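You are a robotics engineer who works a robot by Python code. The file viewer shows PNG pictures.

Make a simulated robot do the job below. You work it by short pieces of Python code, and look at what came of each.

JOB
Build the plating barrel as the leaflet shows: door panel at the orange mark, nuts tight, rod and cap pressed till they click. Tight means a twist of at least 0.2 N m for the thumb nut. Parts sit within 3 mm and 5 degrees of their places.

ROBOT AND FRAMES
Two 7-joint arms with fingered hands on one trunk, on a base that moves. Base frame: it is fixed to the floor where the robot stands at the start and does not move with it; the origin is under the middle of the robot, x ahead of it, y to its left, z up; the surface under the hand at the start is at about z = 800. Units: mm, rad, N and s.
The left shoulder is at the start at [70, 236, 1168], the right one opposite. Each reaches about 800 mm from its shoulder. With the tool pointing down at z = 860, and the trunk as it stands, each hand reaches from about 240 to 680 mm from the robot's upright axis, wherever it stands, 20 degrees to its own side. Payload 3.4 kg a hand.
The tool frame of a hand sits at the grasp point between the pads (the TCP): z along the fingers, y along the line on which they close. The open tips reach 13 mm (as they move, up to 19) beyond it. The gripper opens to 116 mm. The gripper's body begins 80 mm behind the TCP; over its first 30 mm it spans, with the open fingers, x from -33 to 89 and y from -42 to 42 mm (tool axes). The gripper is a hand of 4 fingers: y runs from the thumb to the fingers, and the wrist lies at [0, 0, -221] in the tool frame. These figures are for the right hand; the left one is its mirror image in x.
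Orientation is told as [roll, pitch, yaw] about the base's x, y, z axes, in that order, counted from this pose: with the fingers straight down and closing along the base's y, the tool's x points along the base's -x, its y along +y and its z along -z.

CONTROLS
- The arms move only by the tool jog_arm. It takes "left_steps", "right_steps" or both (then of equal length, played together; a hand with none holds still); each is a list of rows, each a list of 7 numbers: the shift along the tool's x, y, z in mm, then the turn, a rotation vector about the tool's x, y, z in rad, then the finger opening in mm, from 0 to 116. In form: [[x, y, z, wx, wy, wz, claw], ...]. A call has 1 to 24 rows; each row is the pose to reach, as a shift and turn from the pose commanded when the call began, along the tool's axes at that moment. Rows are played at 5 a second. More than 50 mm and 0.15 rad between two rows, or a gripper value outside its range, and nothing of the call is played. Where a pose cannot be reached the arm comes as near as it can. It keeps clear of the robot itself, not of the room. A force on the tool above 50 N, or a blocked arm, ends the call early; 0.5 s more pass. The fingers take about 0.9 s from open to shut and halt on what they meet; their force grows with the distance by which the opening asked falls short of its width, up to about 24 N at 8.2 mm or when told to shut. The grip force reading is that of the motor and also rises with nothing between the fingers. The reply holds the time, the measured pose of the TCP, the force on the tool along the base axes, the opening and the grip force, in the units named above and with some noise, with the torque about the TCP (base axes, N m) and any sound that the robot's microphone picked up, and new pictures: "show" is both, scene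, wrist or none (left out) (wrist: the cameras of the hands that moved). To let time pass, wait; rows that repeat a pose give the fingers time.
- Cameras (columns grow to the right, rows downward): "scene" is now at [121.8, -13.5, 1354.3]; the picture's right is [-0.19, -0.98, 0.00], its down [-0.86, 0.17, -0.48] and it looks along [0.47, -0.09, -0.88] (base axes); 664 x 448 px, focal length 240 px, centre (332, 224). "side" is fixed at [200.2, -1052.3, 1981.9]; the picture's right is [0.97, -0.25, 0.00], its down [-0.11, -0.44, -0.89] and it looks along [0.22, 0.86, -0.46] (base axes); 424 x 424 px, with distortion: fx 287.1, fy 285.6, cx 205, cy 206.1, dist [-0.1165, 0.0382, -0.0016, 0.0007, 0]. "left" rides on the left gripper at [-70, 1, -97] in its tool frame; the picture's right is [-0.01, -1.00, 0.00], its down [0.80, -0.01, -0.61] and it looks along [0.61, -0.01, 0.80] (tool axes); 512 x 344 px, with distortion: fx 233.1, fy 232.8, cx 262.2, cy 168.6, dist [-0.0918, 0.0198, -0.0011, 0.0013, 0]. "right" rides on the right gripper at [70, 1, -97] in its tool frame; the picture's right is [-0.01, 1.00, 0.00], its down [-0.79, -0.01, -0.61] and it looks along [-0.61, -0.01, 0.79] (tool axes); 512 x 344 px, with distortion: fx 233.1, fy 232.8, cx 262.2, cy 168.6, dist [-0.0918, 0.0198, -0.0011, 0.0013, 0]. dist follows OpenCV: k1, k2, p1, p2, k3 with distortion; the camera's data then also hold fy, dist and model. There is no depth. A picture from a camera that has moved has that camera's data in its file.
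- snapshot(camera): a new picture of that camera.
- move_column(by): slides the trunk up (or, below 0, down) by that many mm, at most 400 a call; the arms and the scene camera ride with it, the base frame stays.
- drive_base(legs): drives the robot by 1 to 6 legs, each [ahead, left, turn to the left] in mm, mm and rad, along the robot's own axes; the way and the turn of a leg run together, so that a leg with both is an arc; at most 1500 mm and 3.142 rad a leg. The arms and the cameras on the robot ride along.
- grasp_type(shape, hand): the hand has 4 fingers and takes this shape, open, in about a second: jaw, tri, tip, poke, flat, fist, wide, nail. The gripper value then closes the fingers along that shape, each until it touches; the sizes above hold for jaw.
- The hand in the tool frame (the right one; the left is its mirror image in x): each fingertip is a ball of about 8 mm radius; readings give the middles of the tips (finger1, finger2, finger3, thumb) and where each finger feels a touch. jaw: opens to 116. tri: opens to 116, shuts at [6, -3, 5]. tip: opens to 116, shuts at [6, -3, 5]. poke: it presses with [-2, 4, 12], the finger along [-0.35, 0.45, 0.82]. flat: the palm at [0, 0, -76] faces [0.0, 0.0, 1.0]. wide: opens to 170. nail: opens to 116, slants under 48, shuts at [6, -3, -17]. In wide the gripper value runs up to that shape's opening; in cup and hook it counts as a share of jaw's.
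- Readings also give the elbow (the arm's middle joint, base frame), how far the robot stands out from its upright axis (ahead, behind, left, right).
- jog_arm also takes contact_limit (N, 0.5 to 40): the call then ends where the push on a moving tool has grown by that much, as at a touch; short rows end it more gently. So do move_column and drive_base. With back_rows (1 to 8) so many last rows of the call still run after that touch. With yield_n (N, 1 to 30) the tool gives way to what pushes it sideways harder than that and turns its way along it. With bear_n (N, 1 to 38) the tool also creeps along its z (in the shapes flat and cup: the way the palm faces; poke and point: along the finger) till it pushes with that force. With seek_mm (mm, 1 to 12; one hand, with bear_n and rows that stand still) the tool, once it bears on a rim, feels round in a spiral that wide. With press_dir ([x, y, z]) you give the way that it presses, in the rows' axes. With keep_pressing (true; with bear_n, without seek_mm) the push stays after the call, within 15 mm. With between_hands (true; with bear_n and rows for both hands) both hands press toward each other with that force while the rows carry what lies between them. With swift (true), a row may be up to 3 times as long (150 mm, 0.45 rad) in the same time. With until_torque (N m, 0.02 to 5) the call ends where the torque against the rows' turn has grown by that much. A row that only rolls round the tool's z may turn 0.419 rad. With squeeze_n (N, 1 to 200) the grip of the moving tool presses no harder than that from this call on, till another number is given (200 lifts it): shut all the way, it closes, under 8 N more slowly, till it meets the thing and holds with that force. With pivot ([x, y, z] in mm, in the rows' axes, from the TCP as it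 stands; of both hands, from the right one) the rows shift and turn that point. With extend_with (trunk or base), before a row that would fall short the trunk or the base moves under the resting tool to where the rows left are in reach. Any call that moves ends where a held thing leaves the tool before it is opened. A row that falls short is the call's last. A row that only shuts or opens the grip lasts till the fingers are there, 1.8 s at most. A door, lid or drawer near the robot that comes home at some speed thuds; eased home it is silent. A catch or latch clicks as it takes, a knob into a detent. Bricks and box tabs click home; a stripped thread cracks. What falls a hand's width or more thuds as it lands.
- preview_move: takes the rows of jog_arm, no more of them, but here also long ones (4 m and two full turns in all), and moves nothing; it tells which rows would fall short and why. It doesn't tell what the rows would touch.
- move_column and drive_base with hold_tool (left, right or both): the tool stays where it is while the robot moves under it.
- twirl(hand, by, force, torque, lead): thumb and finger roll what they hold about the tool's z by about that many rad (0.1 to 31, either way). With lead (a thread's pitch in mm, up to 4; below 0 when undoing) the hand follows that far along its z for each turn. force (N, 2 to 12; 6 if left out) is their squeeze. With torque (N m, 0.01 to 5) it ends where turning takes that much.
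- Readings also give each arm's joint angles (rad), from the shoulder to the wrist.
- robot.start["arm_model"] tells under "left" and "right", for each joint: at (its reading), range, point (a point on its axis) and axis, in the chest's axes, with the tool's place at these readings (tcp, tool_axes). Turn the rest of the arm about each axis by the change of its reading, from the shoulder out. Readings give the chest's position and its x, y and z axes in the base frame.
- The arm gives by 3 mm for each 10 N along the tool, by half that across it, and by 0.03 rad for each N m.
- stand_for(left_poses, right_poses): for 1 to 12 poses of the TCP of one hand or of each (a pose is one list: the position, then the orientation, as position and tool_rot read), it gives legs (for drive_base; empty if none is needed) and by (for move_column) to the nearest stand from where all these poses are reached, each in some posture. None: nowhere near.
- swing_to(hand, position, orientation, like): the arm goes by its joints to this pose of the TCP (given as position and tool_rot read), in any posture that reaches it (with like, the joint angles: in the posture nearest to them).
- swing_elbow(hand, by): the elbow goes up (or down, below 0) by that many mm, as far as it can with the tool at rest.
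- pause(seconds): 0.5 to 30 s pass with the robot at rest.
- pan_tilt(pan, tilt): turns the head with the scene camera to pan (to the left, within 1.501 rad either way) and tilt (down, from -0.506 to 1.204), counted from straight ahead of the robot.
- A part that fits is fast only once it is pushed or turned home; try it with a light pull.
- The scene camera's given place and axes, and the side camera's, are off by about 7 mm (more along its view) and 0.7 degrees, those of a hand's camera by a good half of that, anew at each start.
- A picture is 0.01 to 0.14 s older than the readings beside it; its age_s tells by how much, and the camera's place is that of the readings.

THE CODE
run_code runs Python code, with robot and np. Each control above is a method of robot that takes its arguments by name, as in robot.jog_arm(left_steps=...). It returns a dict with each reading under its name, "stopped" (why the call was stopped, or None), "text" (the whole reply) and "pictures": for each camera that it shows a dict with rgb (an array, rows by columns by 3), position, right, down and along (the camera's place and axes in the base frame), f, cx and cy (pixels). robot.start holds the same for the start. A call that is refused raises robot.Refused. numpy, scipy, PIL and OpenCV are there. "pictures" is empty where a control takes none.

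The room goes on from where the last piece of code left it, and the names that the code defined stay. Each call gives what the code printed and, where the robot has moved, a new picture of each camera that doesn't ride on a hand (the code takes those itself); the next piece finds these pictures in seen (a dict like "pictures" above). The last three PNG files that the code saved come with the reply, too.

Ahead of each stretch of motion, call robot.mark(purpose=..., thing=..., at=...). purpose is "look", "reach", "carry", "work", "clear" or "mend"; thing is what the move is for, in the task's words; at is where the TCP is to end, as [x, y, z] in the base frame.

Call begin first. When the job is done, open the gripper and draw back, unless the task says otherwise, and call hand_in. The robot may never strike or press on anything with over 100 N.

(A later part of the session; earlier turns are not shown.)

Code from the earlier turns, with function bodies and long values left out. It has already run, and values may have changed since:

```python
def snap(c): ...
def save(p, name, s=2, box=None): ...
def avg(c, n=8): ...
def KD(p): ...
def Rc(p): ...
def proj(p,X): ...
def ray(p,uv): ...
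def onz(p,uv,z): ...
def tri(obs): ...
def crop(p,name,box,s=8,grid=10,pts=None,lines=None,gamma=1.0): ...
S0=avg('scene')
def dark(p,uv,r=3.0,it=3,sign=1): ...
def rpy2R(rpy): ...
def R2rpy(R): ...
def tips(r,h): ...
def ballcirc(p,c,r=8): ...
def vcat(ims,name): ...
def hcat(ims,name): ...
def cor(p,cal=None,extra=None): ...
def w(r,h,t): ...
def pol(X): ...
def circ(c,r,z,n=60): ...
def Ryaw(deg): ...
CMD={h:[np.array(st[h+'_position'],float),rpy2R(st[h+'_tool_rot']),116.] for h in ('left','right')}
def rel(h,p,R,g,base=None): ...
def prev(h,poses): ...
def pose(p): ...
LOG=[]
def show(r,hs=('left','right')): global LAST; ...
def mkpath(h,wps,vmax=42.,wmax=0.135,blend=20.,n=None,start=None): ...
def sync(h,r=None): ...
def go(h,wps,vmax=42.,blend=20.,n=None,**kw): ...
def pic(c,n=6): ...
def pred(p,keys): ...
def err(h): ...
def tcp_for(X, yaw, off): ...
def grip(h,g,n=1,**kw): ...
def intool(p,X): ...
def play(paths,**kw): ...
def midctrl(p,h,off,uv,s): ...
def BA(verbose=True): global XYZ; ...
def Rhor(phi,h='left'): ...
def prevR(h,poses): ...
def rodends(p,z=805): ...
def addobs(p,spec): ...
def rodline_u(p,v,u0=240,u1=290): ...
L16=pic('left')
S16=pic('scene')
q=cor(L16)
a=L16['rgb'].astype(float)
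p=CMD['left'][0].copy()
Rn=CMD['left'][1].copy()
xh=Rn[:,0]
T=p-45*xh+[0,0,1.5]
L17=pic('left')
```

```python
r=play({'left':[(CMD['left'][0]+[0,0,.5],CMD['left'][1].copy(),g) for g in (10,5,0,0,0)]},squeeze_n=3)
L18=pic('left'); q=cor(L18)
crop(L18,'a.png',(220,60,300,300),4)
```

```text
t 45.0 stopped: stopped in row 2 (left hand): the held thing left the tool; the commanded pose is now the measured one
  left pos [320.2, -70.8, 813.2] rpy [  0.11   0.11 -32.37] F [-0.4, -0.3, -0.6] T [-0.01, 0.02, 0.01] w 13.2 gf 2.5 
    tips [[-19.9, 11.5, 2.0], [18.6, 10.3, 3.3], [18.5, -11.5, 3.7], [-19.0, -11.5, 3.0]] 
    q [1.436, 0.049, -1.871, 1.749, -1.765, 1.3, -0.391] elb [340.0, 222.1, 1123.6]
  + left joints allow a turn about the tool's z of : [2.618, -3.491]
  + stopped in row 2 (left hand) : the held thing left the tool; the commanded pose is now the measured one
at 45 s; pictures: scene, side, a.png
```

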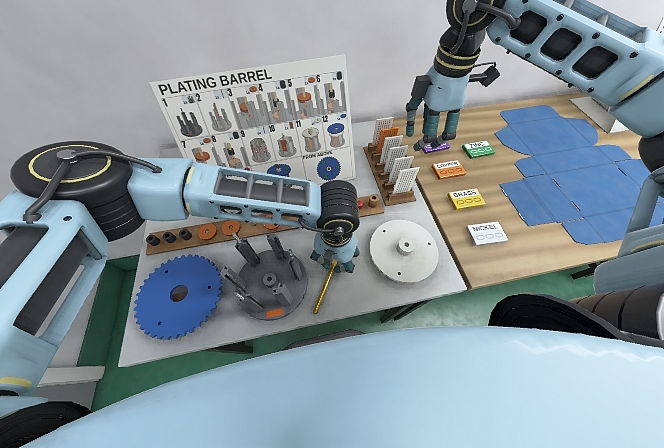

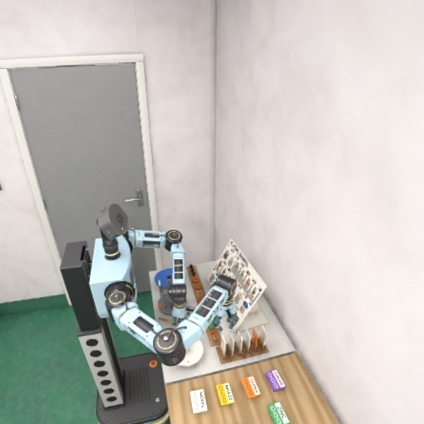

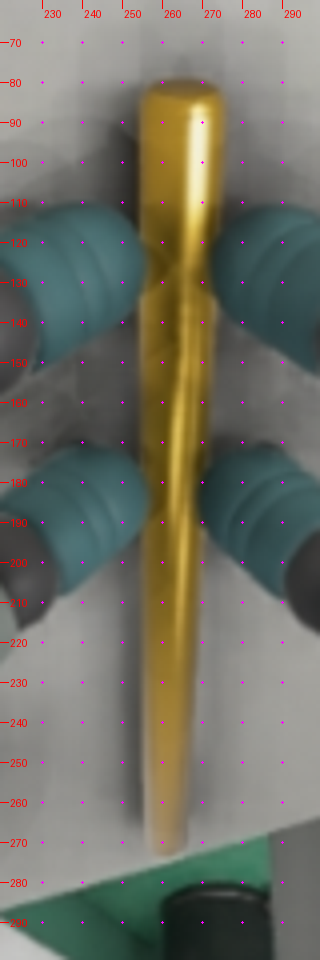

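```python
r=grip('left',0,n=4,squeeze_n=3)
L18=pic('left'); q=cor(L18)
crop(L18,'a.png',(220,60,300,300),4)
```

```text
t 46.3 stopped: None
  left pos [320.1, -70.8, 813.6] rpy [  0.17   0.06 -32.54] F [0.0, 0.0, 1.2] T [-0.03, 0.0, -0.01] w 8.4 gf 3.1 
    tips [[-18.6, 8.7, 4.4], [19.0, 9.0, 3.1], [18.7, -11.4, 3.5], [-18.6, -11.0, 4.3]] 
    q [1.438, 0.049, -1.869, 1.749, -1.765, 1.3, -0.391] elb [341.3, 220.3, 1123.7]
  + left_mean force : [-0.06, -0.26, 0.71]
  + left_touch : [[-19.4, 3.6, 8.0], [18.8, 3.5, 6.3], [19.1, -5.7, 8.5], [-19.7, -4.6, 7.8]]
  + right_mean force : [0.24, 0.18, 0.03]
  + left joints allow a turn about the tool's z of : [2.618, -3.491]
at 46 s; pictures: scene, side, a.png
```

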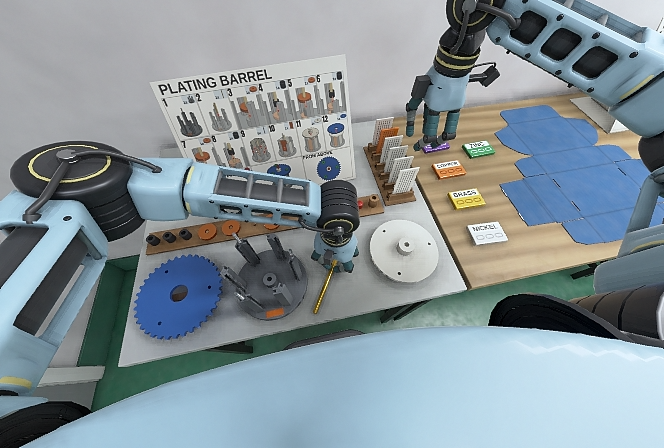

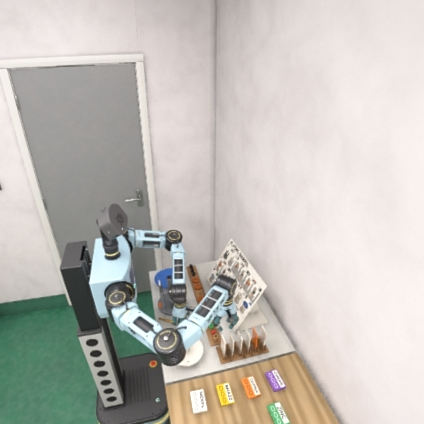

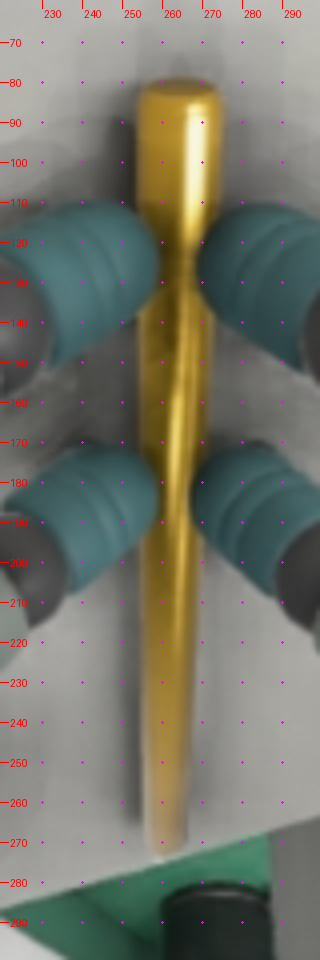

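```python
X=onz(q,(264.3,81),804.7)[0]; print(intool(L18,X))
e=err('left'); z=CMD['left'][0][2]
path=mkpath('left',[((303-e[0],-70-e[1],z),-4,0),((270-e[0],-70-e[1],z),0,0)],vmax=7,wmax=0.07,blend=10); print(len(path))
r=play({'left':path},bear_n=1.5); sync('left')
L19=pic('left'); S19=pic('scene'); save(L19,'a.png',2.5); crop(S19,'b.png',(280,230,400,350),8)
```

```text
[-38.1    0.56   8.86]
14
t 49.4 stopped: None
  left pos [270.8, -68.2, 815.3] rpy [ 0.29 -0.17 -0.17] F [0.5, 0.0, 1.9] T [0.0, -0.04, -0.03] w 9.0 gf 3.0 
    tips [[-18.6, 8.7, 4.4], [18.5, 9.4, 3.1], [18.6, -10.1, 2.2], [-19.8, -10.5, 4.0]] 
    q [1.391, 0.035, -1.864, 1.885, -1.845, 1.354, 0.333] elb [340.7, 217.3, 1111.9]
  + left_touch : [[-19.0, 4.6, 7.4], [19.0, 3.8, 6.7], [18.8, -4.4, 7.3], [-19.1, -4.7, 7.5]]
  + left joints allow a turn about the tool's z of : [3.316, -3.142]
at 49 s; pictures: scene, side, a.png, b.png
```

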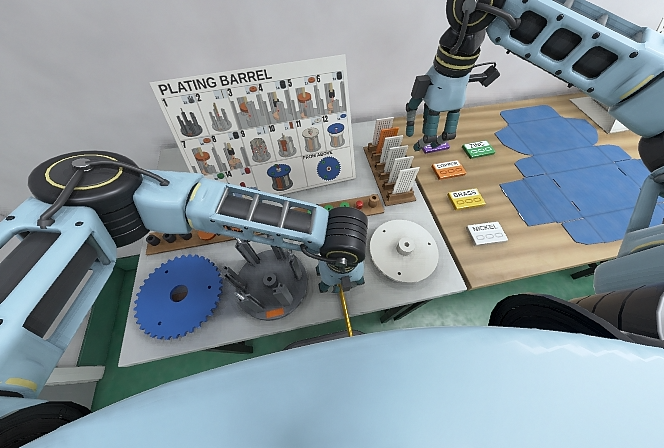

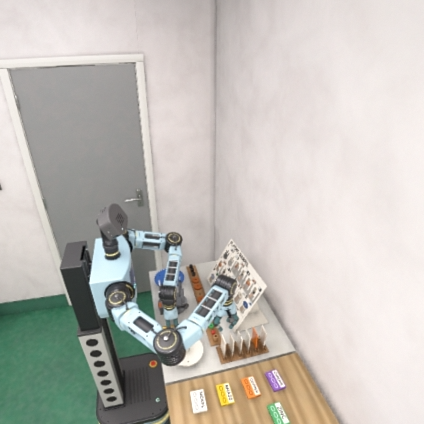

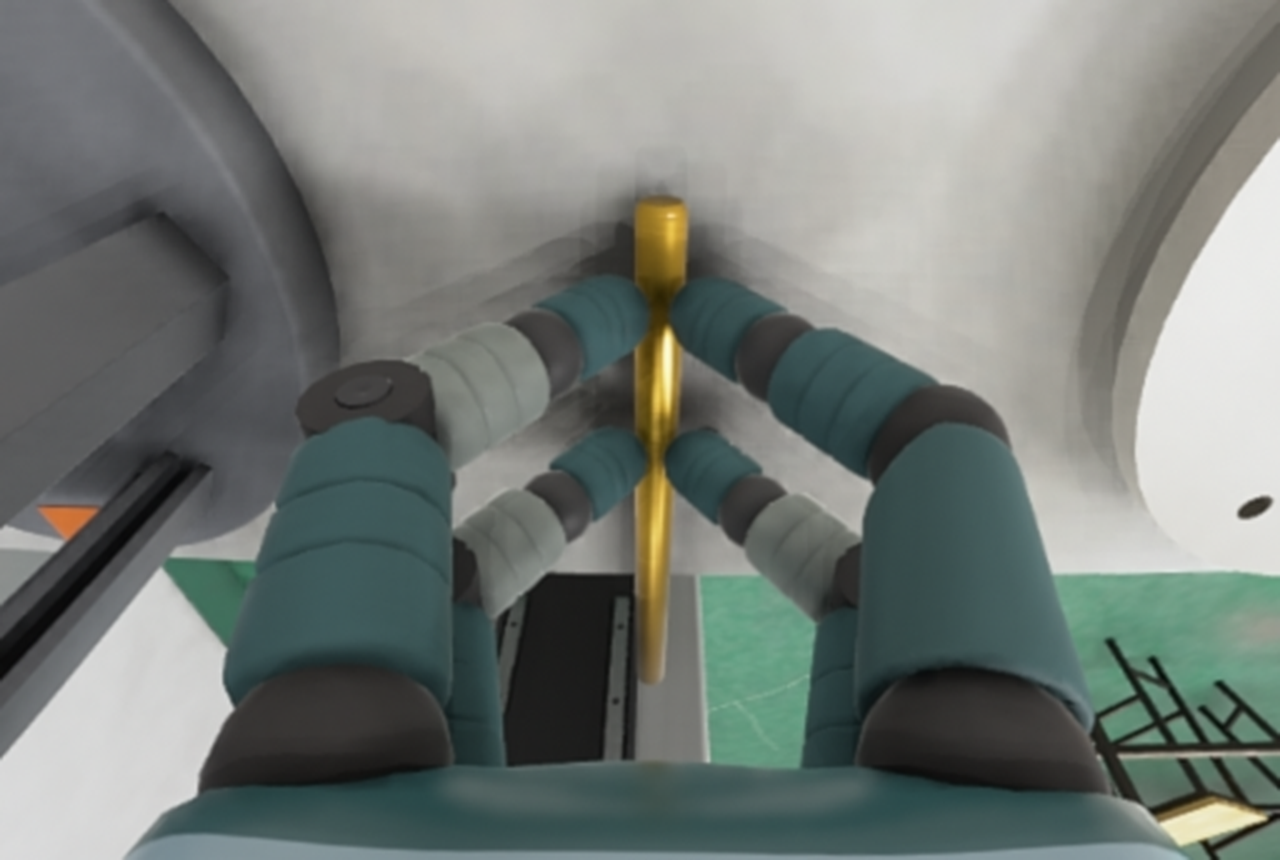

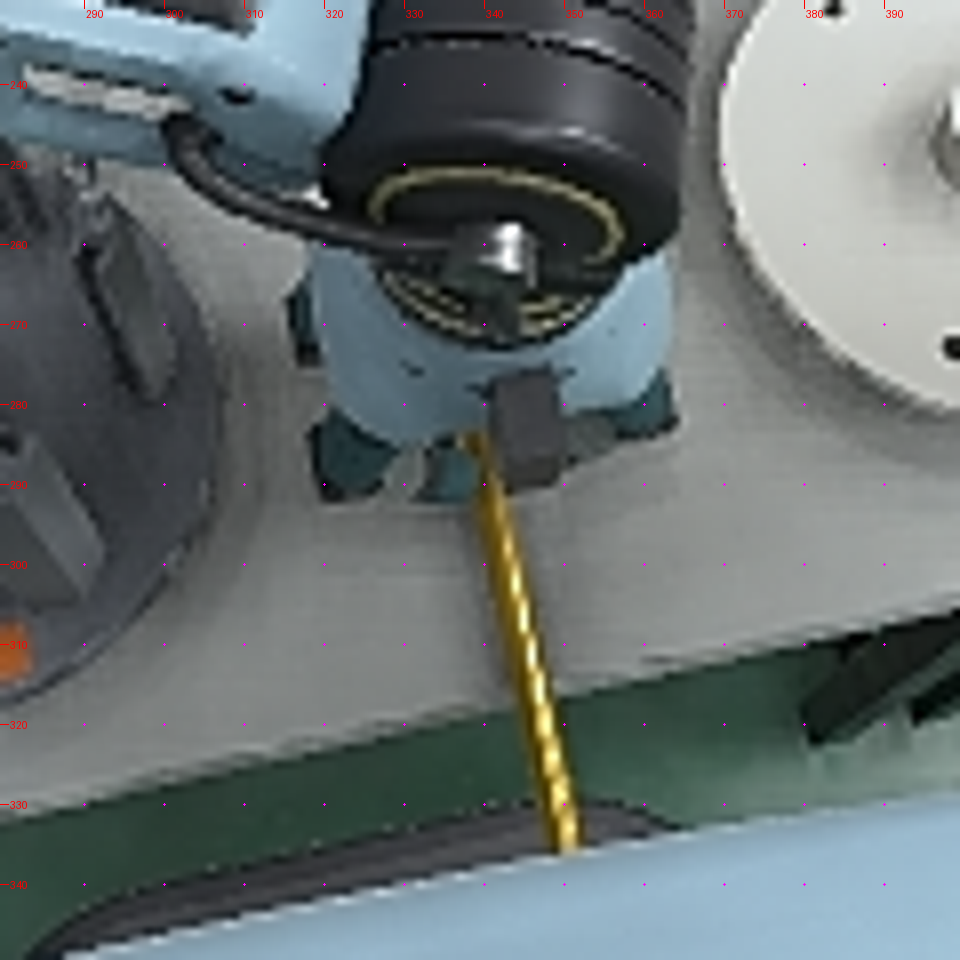

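```python
q=cor(L19)
A=onz(q,(264.1,80.5),804.7)[0]; B=onz(q,(260.6,272.3),804.7)[0]
print(A,B,np.linalg.norm(A-B))
for u in (225,245,275,295): 
    col=L19['rgb'].astype(float)[222:238,u].sum(1); i=np.argmax(np.abs(np.diff(col))); print(u,222+i+.5,onz(q,(u,222+i+.5),799.7)[0])
crop(L19,'a.png',(230,200,300,290),8,grid=5)
```

```text
[308.67 -69.06 804.7 ] [140.97 -68.1  804.7 ] 167.69893807566888
225 228.5 [196.54 -40.61 799.7 ]
245 229.5 [195.81 -55.91 799.7 ]
275 229.5 [196.35 -78.84 799.7 ]
295 229.5 [196.57 -94.11 799.7 ]
at 49 s; pictures: a.png
```

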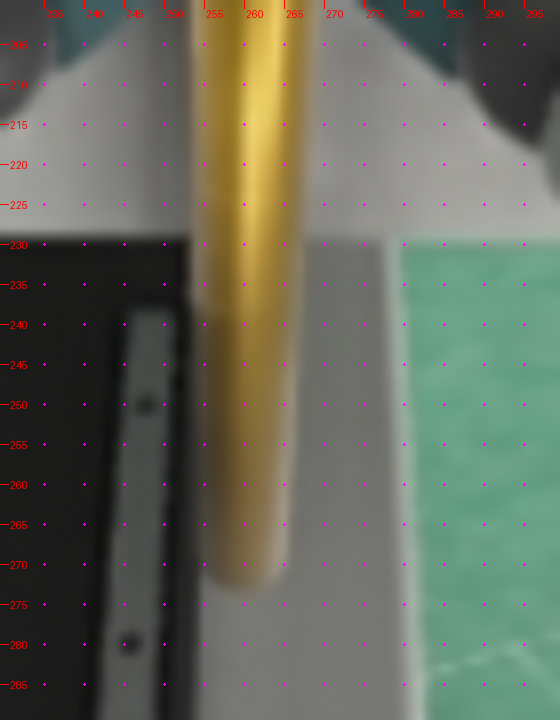

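```python
p=CMD['left'][0].copy(); Rn=CMD['left'][1].copy()
T=p+[-3,0,0]
r=play({'left':[(p+[-1.5,0,0],Rn,0),(T,Rn,0),(T,Rn,0),(T,Rn,4),(T,Rn,8),(T,Rn,10),(T,Rn,11),(T+[0,0,1],Rn,12),(T+[0,0,3],Rn,12),(T+[0,0,8],Rn,14),(T+[0,0,16],Rn,18)]})
L20=pic('left'); save(L20,'a.png',2.5)
```

```text
t 52.1 stopped: None
  left pos [267.3, -69.6, 831.3] rpy [ 0.29 -0.06 -0.17] F [0.3, 0.3, -0.2] T [0.01, 0.02, -0.06] w 16.6 gf 0.2 
    tips [[-19.3, 17.0, 5.1], [18.4, 15.9, 4.5], [19.5, -16.6, 4.3], [-19.3, -16.8, 5.0]] 
    q [1.412, 0.04, -1.836, 1.915, -1.819, 1.379, 0.346] elb [342.5, 219.8, 1118.7]
  + left joints allow a turn about the tool's z of : [3.316, -2.967]
at 52 s; pictures: scene, side, a.png
```

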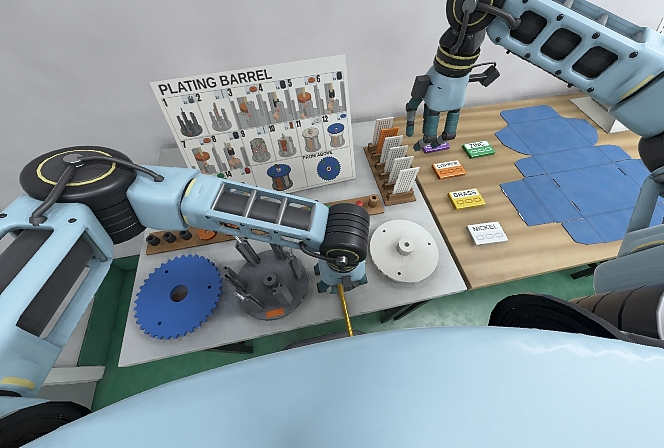

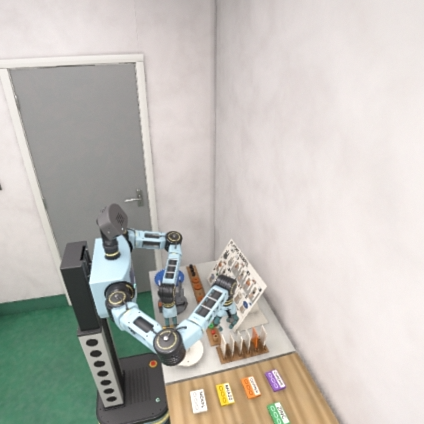

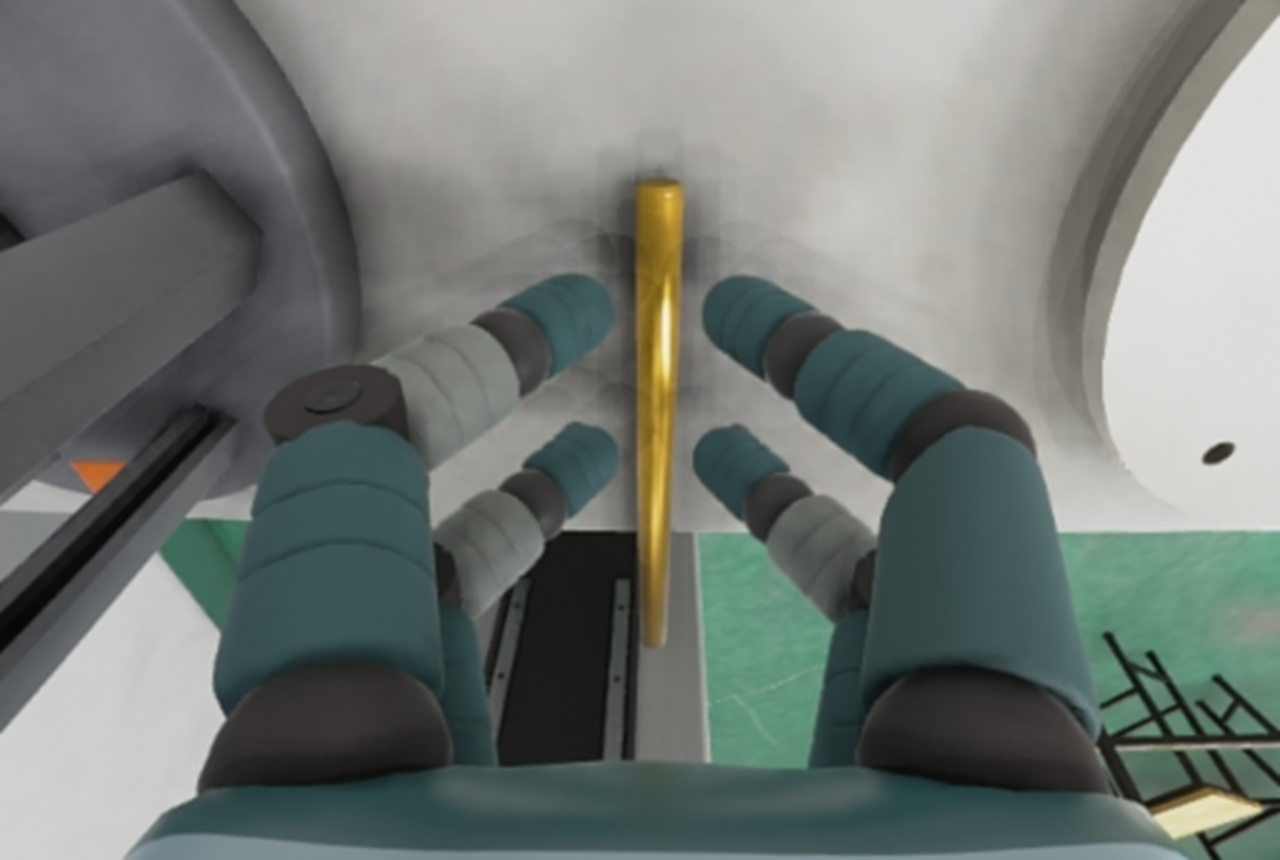

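```python
r=robot.move_column(by=120); show(r); sync('left'); sync('right')
print(r['chest position'])
q=cor(L20); A=onz(q,(263.6,72.8),804.7)[0]; B=onz(q,(261.6,258),804.7)[0]; print(A,B)
pl_=mkpath('left',[((300,-60,1000),0,20),((400,60,1040),0,30),((440,200,1040),0,30)],vmax=42,blend=30)
pr_=mkpath('right',[((330,-200,1020),40,26),((190,-85,920),3,26),((167.5,-69.5,865),0,26)],vmax=40,blend=30)
pr_=[(CMD['right'][0],CMD['right'][1],26)]*1+pr_
n=max(len(pl_),len(pr_)); print(len(pl_),len(pr_)); pl_+=[pl_[-1]]*(n-len(pl_))
print(robot.preview_move(left_steps=[rel('left',*x) for x in pl_],right_steps=[rel('right',*x) for x in pr_])['text'])
```

```text
t 54.1 stopped: None
  left pos [267.9, -68.8, 948.1] rpy [ 0.46 -0.06 -0.29] F [-0.1, 0.4, 0.6] T [0.03, 0.02, 0.0] w 16.8 gf 0.0 
    tips [[-19.3, 17.0, 5.1], [18.1, 17.1, 4.2], [19.5, -16.6, 4.3], [-19.3, -16.8, 5.0]] 
    q [1.4, 0.042, -1.838, 1.909, -1.829, 1.379, 0.342] elb [338.6, 221.5, 1240.5]
  right pos [474.2, -285.9, 1129.3] rpy [-0.17 -0.11 90.24] F [-0.7, 1.0, 1.5] T [-0.03, 0.01, 0.01] w 25.6 gf 0.1 
    tips [[18.9, 21.5, 4.7], [-19.6, 20.1, 5.5], [-18.9, -21.2, 5.1], [18.8, -20.4, 5.1]] 
    q [1.634, 1.066, -1.464, 1.785, -1.508, 1.717, 0.723] elb [228.6, -461.3, 1304.6]
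[2.7, -2.5, 1291.6]
[305.42 -67.97 804.7 ] [136.51 -68.22 804.7 ]
11 16
right hand would fall short: row 11, 12 (row 11: joint 4 at its end (1 is at the shoulder); short by 10.0 mm and 0.035 rad; another posture of the arm reaches the last pose; with extend_with the robot looks for a place from which the rows are in reach)
left fingertips at the last pose, as now bent (base frame): [[458.0, 218.0, 1035.0], [420.0, 218.0, 1035.0], [420.0, 184.0, 1035.0], [458.0, 184.0, 1035.0]]
right fingertips at the last pose, as now bent (base frame): [[148.0, -47.0, 861.0], [186.0, -47.0, 861.0], [186.0, -89.0, 861.0], [148.0, -89.0, 861.0]]
at 54 s; pictures: scene, side
```

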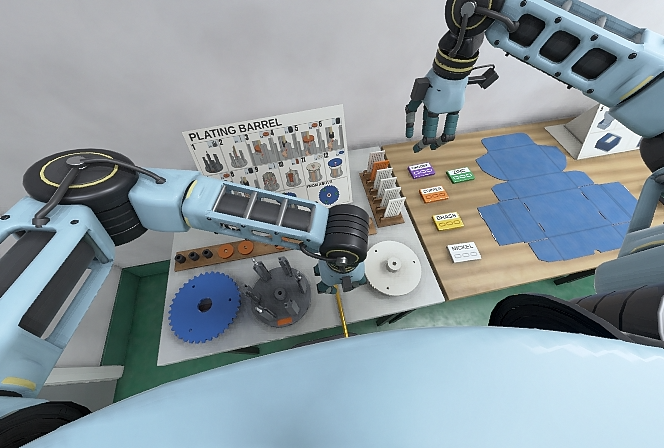

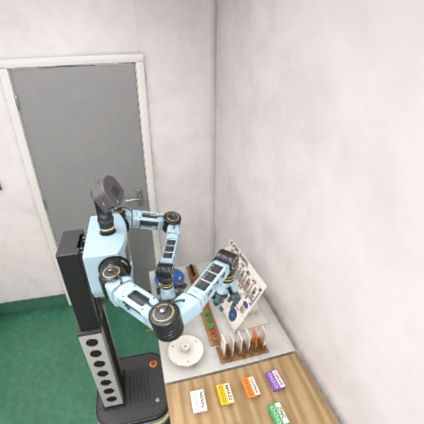

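```python
r=robot.grasp_type(shape='jaw',hand='right'); show(r,['right']); CMD['right'][2]=116
pr_=mkpath('right',[((380,-190,1000),45,40),((290,-100,900),12,26),((200,-72,862),0,24),((167.5,-68.2,850),0,24)],vmax=40,blend=30)
pr_=[(CMD['right'][0],CMD['right'][1],116)]*1+pr_
pl_=mkpath('left',[((300,-60,1000),0,20),((400,60,1040),0,30),((440,200,1040),0,30)],vmax=42,blend=30)
n=max(len(pl_),len(pr_)); print(len(pl_),len(pr_)); pl_+=[pl_[-1]]*(n-len(pl_))
t=robot.preview_move(left_steps=[rel('left',*x) for x in pl_],right_steps=[rel('right',*x) for x in pr_])['text']; print(t)
if t.startswith('every'):
    r=play({'left':pl_,'right':pr_}); print(err('left'),err('right'))
    R20=pic('right'); save(R20,'a.png',2.5); L21=pic('left'); save(L21,'b.png',2.5)
```

```text
t 55.0 stopped: None
  right pos [473.9, -284.2, 1130.7] rpy [-0.17 -0.11 90.24] F [-0.6, 0.3, 0.3] T [0.01, 0.01, -0.02] w 114.7 gf 0.0 
    tips [[18.7, 64.1, 5.2], [-19.4, 65.2, 4.5], [-19.8, -63.9, 5.1], [18.8, -65.4, 5.1]] 
    q [1.635, 1.066, -1.463, 1.789, -1.506, 1.719, 0.724] elb [229.0, -460.4, 1306.0]
11 17
every row is in reach
left fingertips at the last pose, as now bent (base frame): [[458.0, 218.0, 1035.0], [420.0, 218.0, 1035.0], [420.0, 184.0, 1035.0], [458.0, 184.0, 1035.0]]
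right fingertips at the last pose, as now bent (base frame): [[148.0, -3.0, 846.0], [186.0, -2.0, 846.0], [186.0, -131.0, 846.0], [148.0, -132.0, 846.0]]
t 59.7 stopped: None
  left pos [438.4, 199.9, 1038.9] rpy [-0.23  0.06  0.29] F [0.0, 0.3, 0.2] T [0.02, 0.0, 0.02] w 28.6 gf 0.0 
    tips [[-18.5, 23.0, 4.8], [18.3, 23.0, 5.4], [18.5, -23.0, 4.8], [-18.8, -23.0, 5.0]] 
    q [1.597, 0.949, -1.686, 1.962, -1.592, 1.475, -0.553] elb [253.6, 443.2, 1292.0]
  right pos [166.5, -68.1, 850.0] rpy [0.17 0.   0.  ] F [0.3, -0.8, 0.4] T [0.01, -0.01, 0.01] w 24.9 gf 0.1 
    tips [[18.7, 20.0, 3.4], [-19.9, 19.9, 5.1], [-18.6, -20.0, 4.1], [19.6, -20.2, 4.4]] 
    q [0.173, 0.607, -1.367, 2.297, -2.854, 1.719, 3.011] elb [116.7, -369.4, 1051.7]
  + left joints allow a turn about the tool's z of : [2.443, -3.491]
  + right joints allow a turn about the tool's z of : [0.0, -6.283]
[-1.6 -0.1 -1.1] [-1.   0.1  0. ]
at 60 s; pictures: scene, side, a.png, b.png
```

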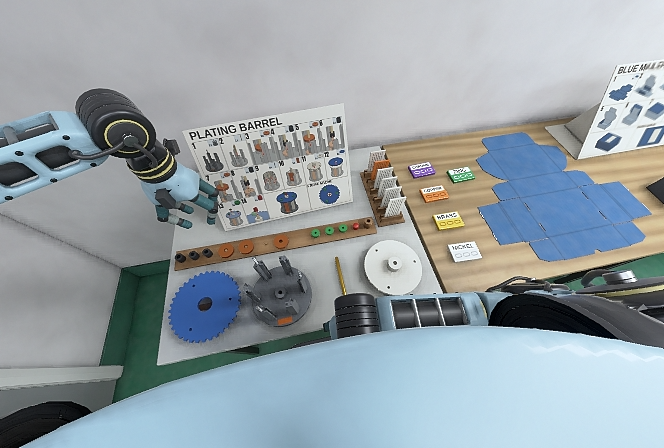

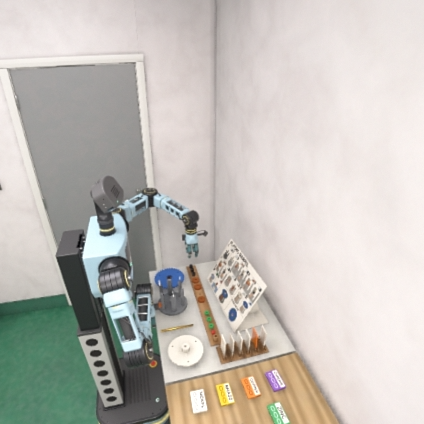

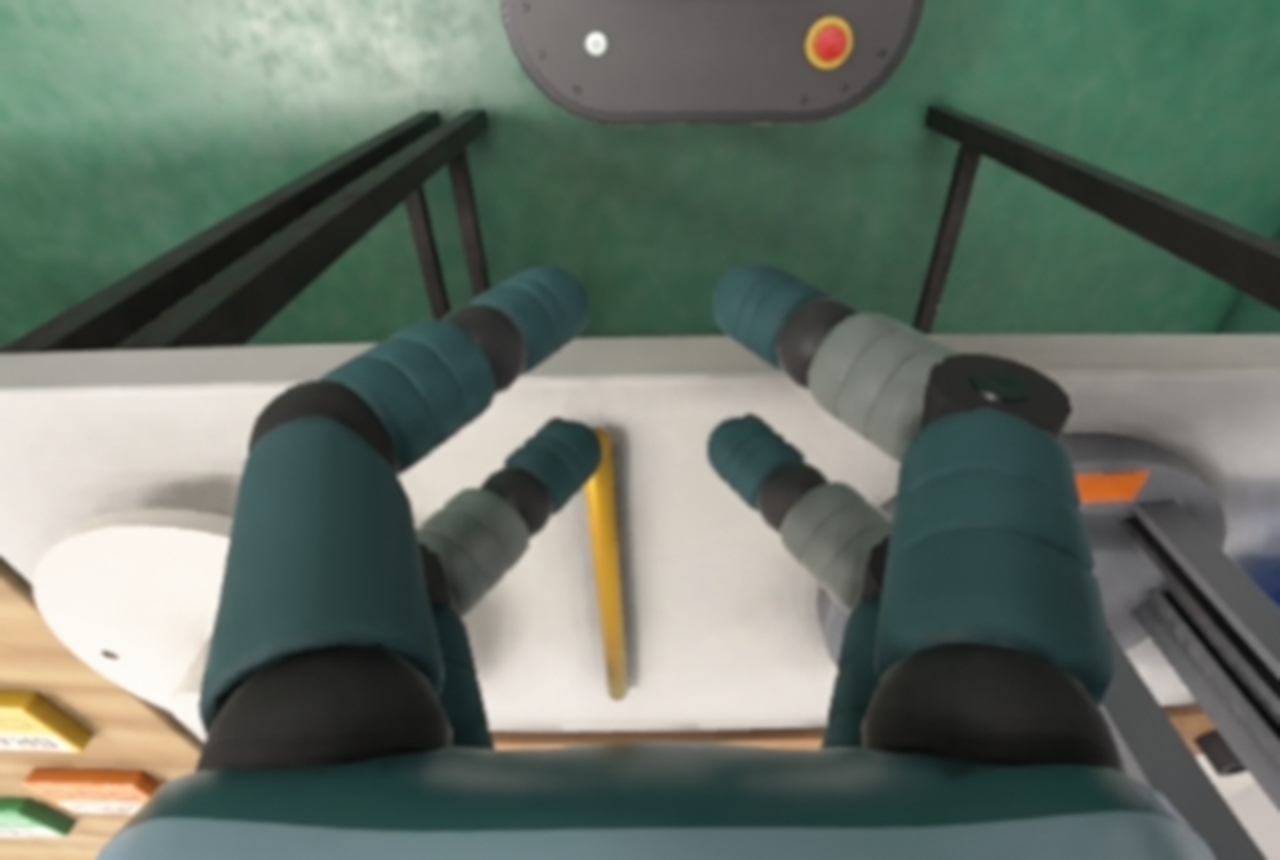

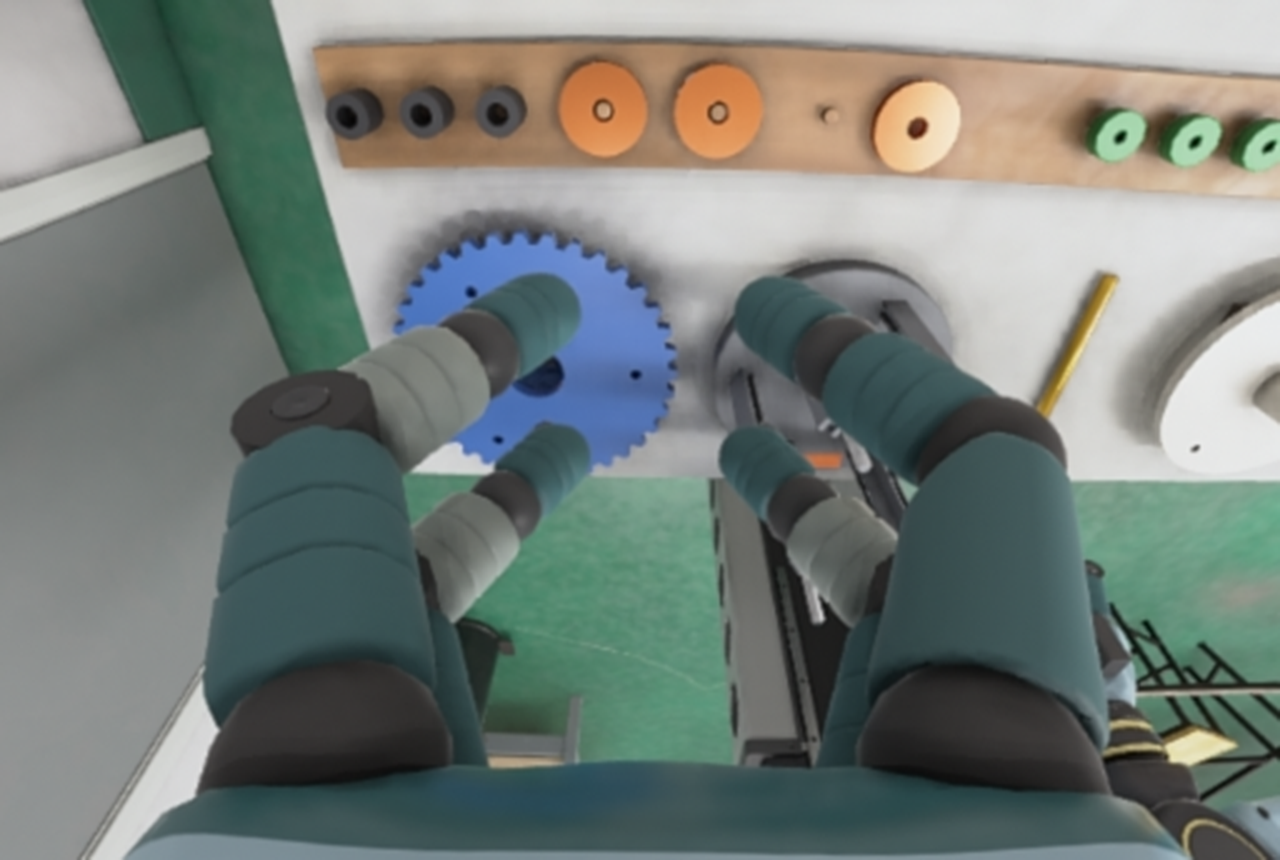

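```python
print(LOG[-1]['text'])
S21=pic('scene'); R20=pic('right'); L21=pic('left')
print(rodends(S21,804.7))
q=cor(R20); print(onz(q,[(240,173),(247,277.5)],804.7)); print(onz(q,[(260,150),(260,134)],799.7))
crop(S21,'a.png',(160,215,440,345),5,grid=0,pts=list(pred(S21,XYZ).values()))
crop(L21,'b.png',(110,10,512,200),3,grid=0,pts=list(pred(L21,XYZ).values()))
print(proj(cor(S21),[(141,-68,805),(306,-68,805),(196,-68,800)]))
```

```text
time: 59.7
left_position: [438.4, 199.9, 1038.9]
left_tool_rot: [-0.004, 0.001, 0.005]
left_ft_force: [0.0, 0.3, 0.2]
left_wrist_torque: [0.02, 0.0, 0.02]
left_gripper_width: 28.6
left_grasp_force: 0.0
left_shape: jaw
left_fingertips: [[-18.5, 23.0, 4.8], [18.3, 23.0, 5.4], [18.5, -23.0, 4.8], [-18.8, -23.0, 5.0]]
left_joint angles: [1.597, 0.949, -1.686, 1.962, -1.592, 1.475, -0.553]
left_elbow: [253.6, 443.2, 1292.0]
right_position: [166.5, -68.1, 850.0]
right_tool_rot: [0.003, 0.0, 0.0]
right_ft_force: [0.3, -0.8, 0.4]
right_wrist_torque: [0.01, -0.01, 0.01]
right_gripper_width: 24.9
right_grasp_force: 0.1
right_shape: jaw
right_fingertips: [[18.7, 20.0, 3.4], [-19.9, 19.9, 5.1], [-18.6, -20.0, 4.1], [19.6, -20.2, 4.4]]
right_joint angles: [0.173, 0.607, -1.367, 2.297, -2.854, 1.719, 3.011]
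right_elbow: [116.7, -369.4, 1051.7]
left joints allow a turn about the tool's z of: [2.443, -3.491]
right joints allow a turn about the tool's z of: [0.0, -6.283]
trunk travel left (down, up): [-796.0, 144.0]
robot x, y, heading: [-1.8, -0.5, -0.001]
stands out: [534.0, 263.0, 508.0, 433.0]
chest position: [2.4, 0.6, 1288.2]
chest axes: [[1.0, 0.0, -0.0018], [0.0, 1.0, -0.0004], [0.0018, 0.0004, 1.0]]
head pan, tilt: [-0.192, 1.072]
(array([270.02, -86.85]), array([373.12, -87.29]), np.float64(-0.24926983171997177))
[[211.02 -82.78 804.7 ]
 [376.9  -85.7  804.7 ]]
[[193.1  -66.84 799.7 ]
 [179.42 -66.65 799.7 ]]
[[348.78 346.21]
 [334.63 281.56]
 [343.56 323.08]]
at 60 s; pictures: a.png, b.png
```

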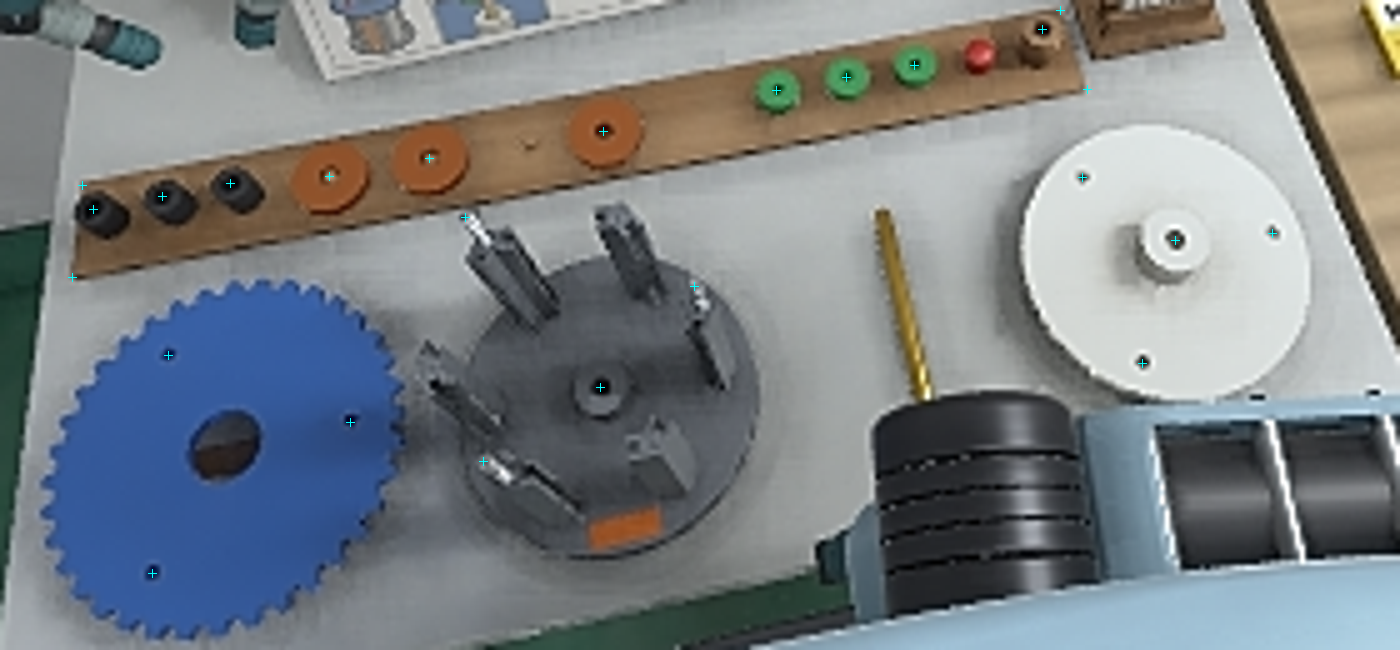

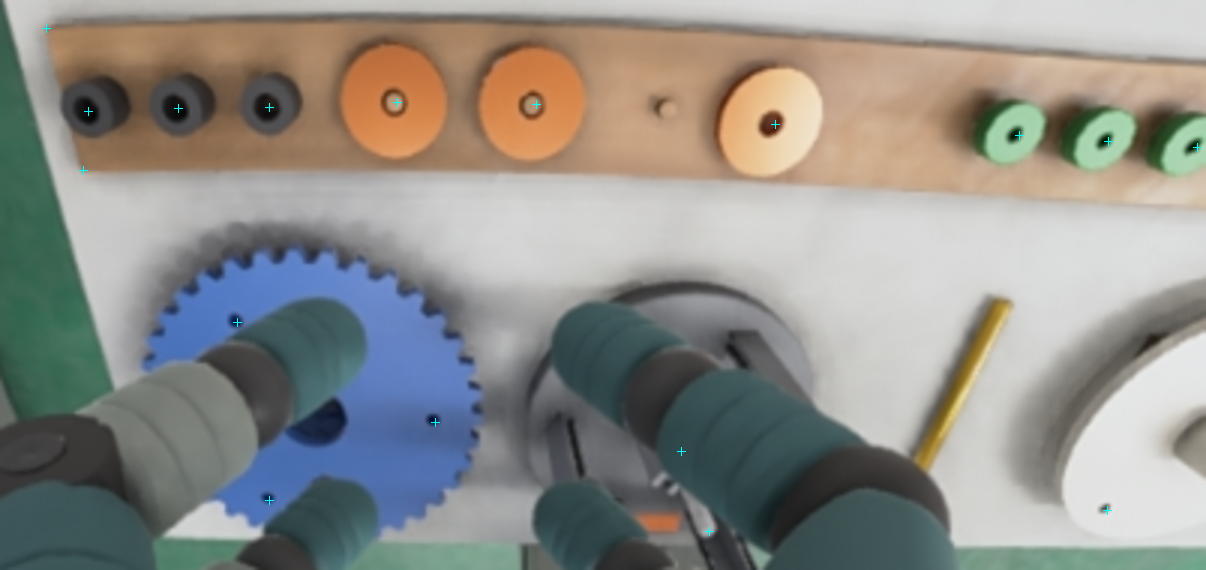

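```python
print(onz(cor(L21),(443.3,110.3),804.7))
e=err('right')
r=go('right',[(np.array((215,-80,838))-e,0,20),(np.array((238.5,-83.5,824))-e,0,18)],vmax=22,blend=10)
R21=pic('right'); save(R21,'a.png',2.5)
q=cor(R21)
for v in (112,150,210,250):
    u,wd=rodline_u(R21,v,245,280); X=onz(q,(u,v),804.7)[0]; print(v,u,wd,X,intool(R21,X))
```

```text
[[376.49 -84.33 804.7 ]]
t 61.3 stopped: None
  right pos [239.7, -81.3, 823.2] rpy [0.06 0.11 0.  ] F [-0.5, 0.1, -0.5] T [0.01, 0.01, 0.01] w 16.4 gf 0.1 
    tips [[18.6, 17.0, 5.1], [-18.7, 16.9, 5.7], [-19.7, -17.2, 4.8], [19.5, -18.2, 4.6]] 
    q [0.262, 0.614, -1.236, 2.122, -2.702, 1.606, 2.857] elb [142.0, -370.8, 1060.3]
  + right joints allow a turn about the tool's z of : [0.349, -6.283]
  cmd [239.5 -83.6 824. ] [0. 0. 0.] err [ 0.2  2.3 -0.8] [ 0.06  0.11 -0.  ]
112 253.77669902912626 18.54 [222.86 -85.39 804.7 ] [16.8  -4.11 18.53]
150 253.81360946745565 18.026666666666667 [247.35 -86.13 804.7 ] [-7.69 -4.85 18.48]
210 255.54339118825098 14.98 [300.15 -86.57 804.7 ] [-60.49  -5.29  18.37]
250 256.74102413184227 11.326666666666668 [352.2  -87.04 804.7 ] [-112.54   -5.75   18.27]
at 61 s; pictures: scene, side, a.png
```

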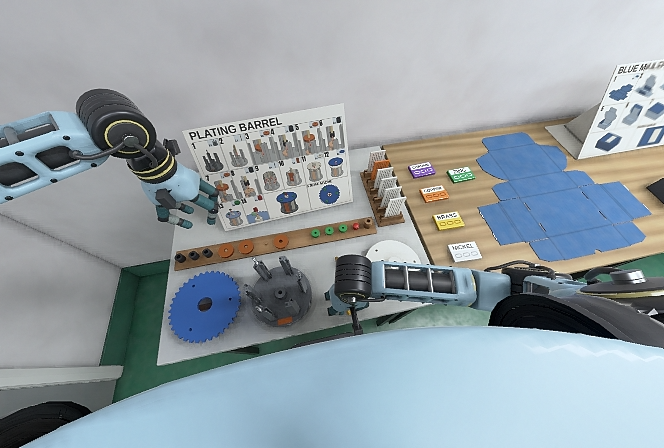

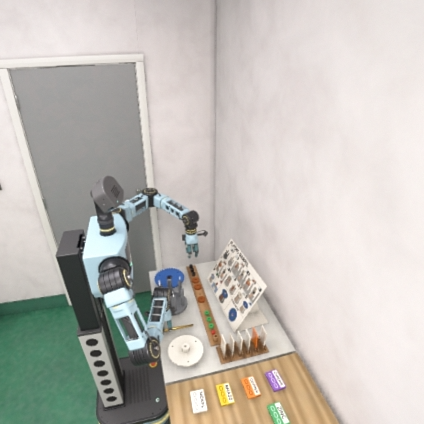

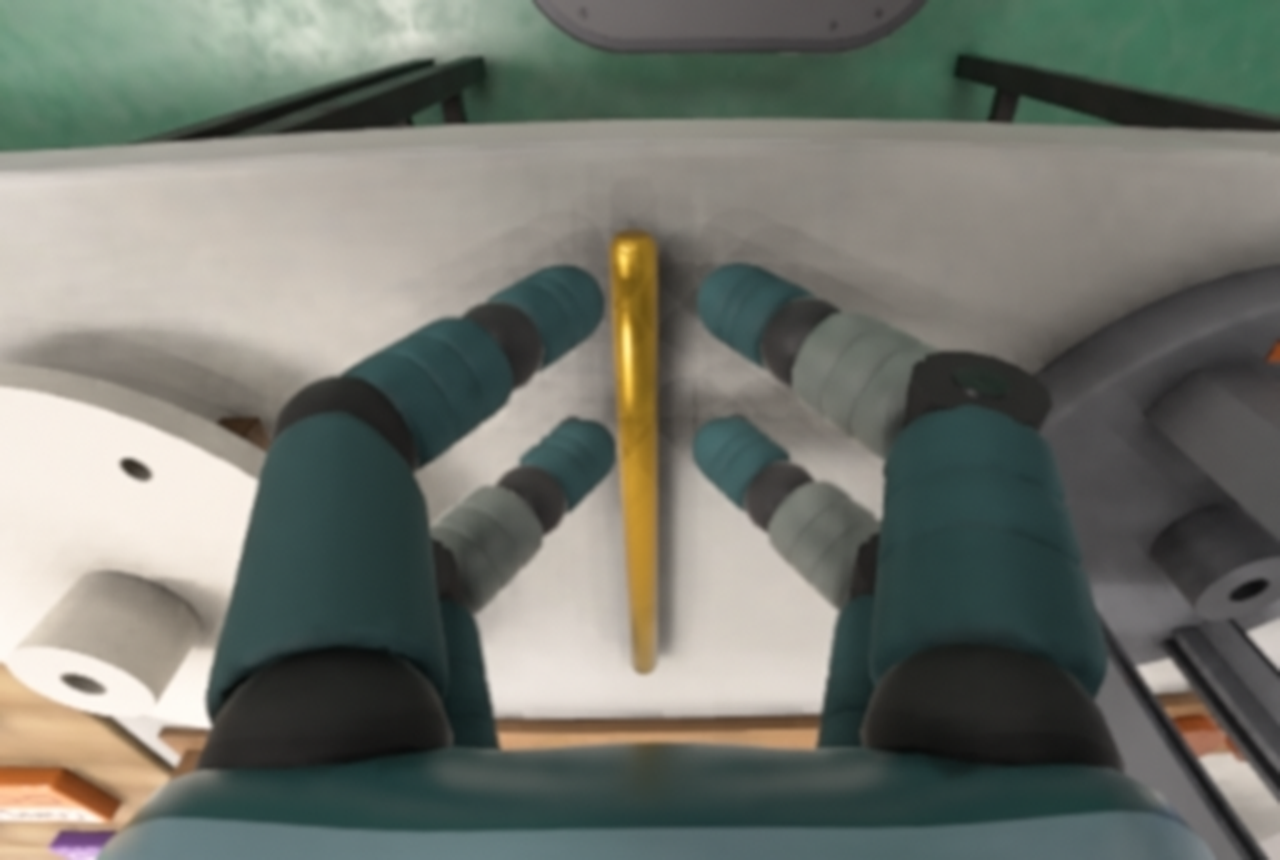

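```python
print(intool(R21,onz(q,(253.8,95.3),804.7)[0]))
p=CMD['right'][0].copy(); Rn=CMD['right'][1].copy()
T=p+[0,-3.8,814.0-823.2]
r=play({'right':[(p+[0,-2.5,-1],Rn,18),(p+[0,-3.8,-4],Rn,18),(T+[0,0,1.5],Rn,18),(T,Rn,17)]}); print(err('right'))
R22=pic('right'); crop(R22,'a.png',(200,40,320,280),4)
```

```text
[26.11 -3.82 18.55]
t 62.3 stopped: None
  right pos [240.2, -85.6, 815.5] rpy [0.06 0.11 0.  ] F [0.4, 0.0, -0.6] T [0.02, -0.01, -0.05] w 15.6 gf 0.0 
    tips [[18.6, 17.0, 5.1], [-18.7, 16.9, 5.7], [-19.7, -17.2, 4.8], [18.7, -15.6, 4.8]] 
    q [0.253, 0.625, -1.239, 2.103, -2.709, 1.574, 2.848] elb [138.0, -375.1, 1061.9]
  + right joints allow a turn about the tool's z of : [0.349, -6.283]
[0.7 1.8 0.7]
at 62 s; pictures: scene, side, a.png
```

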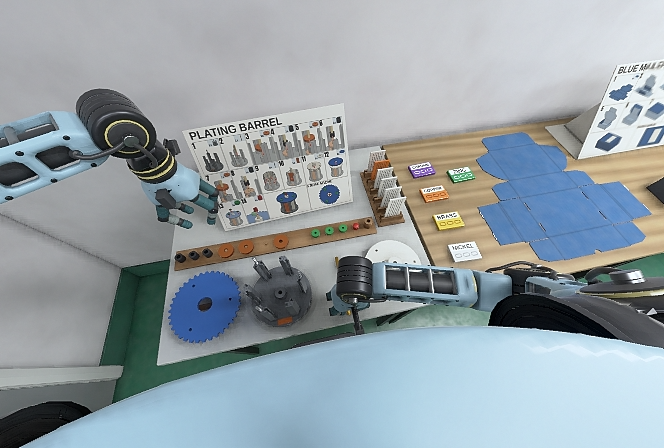

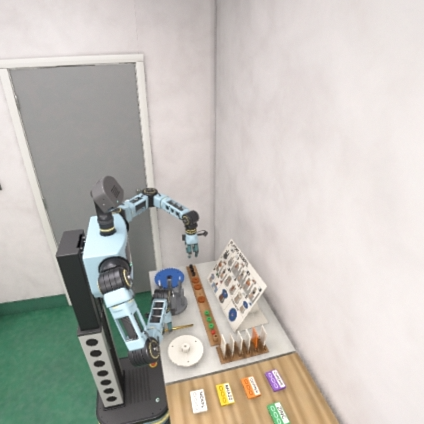

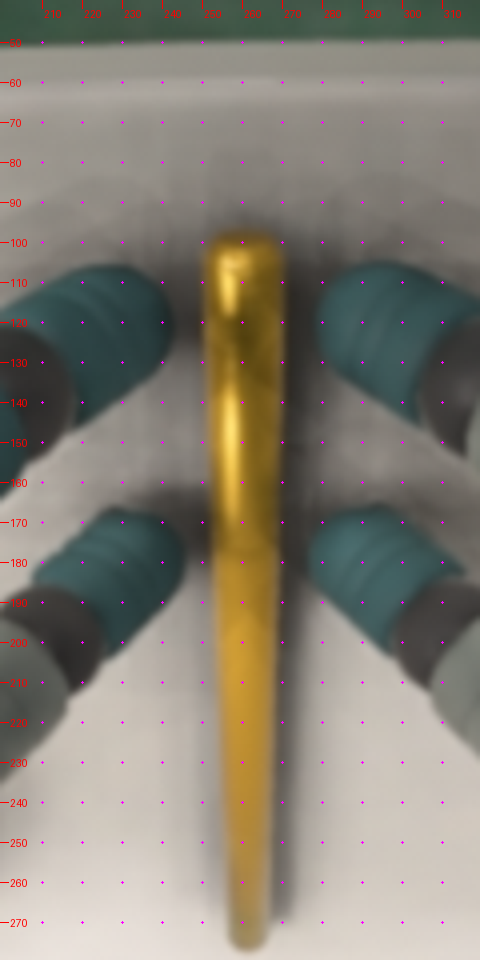

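```python
q=cor(R22); print(intool(R22,onz(q,(260.5,100),804.7)[0]),onz(q,(260,59.3),799.7))
p=CMD['right'][0]+[0,0,-1.8]; Rn=CMD['right'][1].copy()
r=play({'right':[(p,Rn,g) for g in (15,8,0,0,0,0)]},squeeze_n=3)
if not r['stopped'] and r.get('right_touch') and all(t is not None for t in r['right_touch']):
    p=CMD['right'][0].copy()
    path=mkpath('right',[(p+[-40,0,0],None,0)],vmax=8)
    r=play({'right':path})
R23=pic('right'); save(R23,'a.png',2.5)
```

```text
[27.08  0.06 10.85] [[195.37 -85.51 799.7 ]]
t 64.2 stopped: None
  right pos [239.7, -86.5, 814.6] rpy [0.06 0.   0.  ] F [-0.3, 0.1, 0.6] T [-0.03, 0.02, -0.04] w 6.5 gf 3.7 
    tips [[18.8, 9.7, 5.4], [-19.3, 10.3, 4.2], [-18.8, -11.3, 4.3], [19.7, -10.2, 4.4]] 
    q [0.251, 0.625, -1.241, 2.1, -2.712, 1.571, 2.848] elb [138.0, -375.1, 1061.9]
  + left_mean force : [0.07, -0.07, -0.12]
  + right_mean force : [-0.2, -0.15, 0.39]
  + right_touch : [[19.3, 4.1, 6.8], [-19.5, 3.6, 7.3], [-18.5, -5.7, 7.1], [19.0, -5.6, 7.2]]
  + right joints allow a turn about the tool's z of : [0.349, -6.283]
t 66.1 stopped: None
  right pos [199.2, -86.3, 813.6] rpy [0.06 0.   0.  ] F [1.1, -0.3, 0.5] T [-0.04, -0.05, -0.03] w 6.5 gf 2.7 
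    tips [[18.7, 9.9, 4.4], [-19.3, 10.3, 4.2], [-18.9, -10.9, 3.9], [19.9, -10.9, 4.0]] 
    q [0.178, 0.656, -1.295, 2.175, -2.805, 1.574, 2.911] elb [118.8, -380.6, 1061.7]
  + right_touch : [[18.4, 4.3, 6.7], [-19.3, 4.0, 7.4], [-19.2, -5.3, 7.3], [19.0, -5.1, 6.8]]
  + right joints allow a turn about the tool's z of : [0.175, -6.283]
at 66 s; pictures: scene, side, a.png
```

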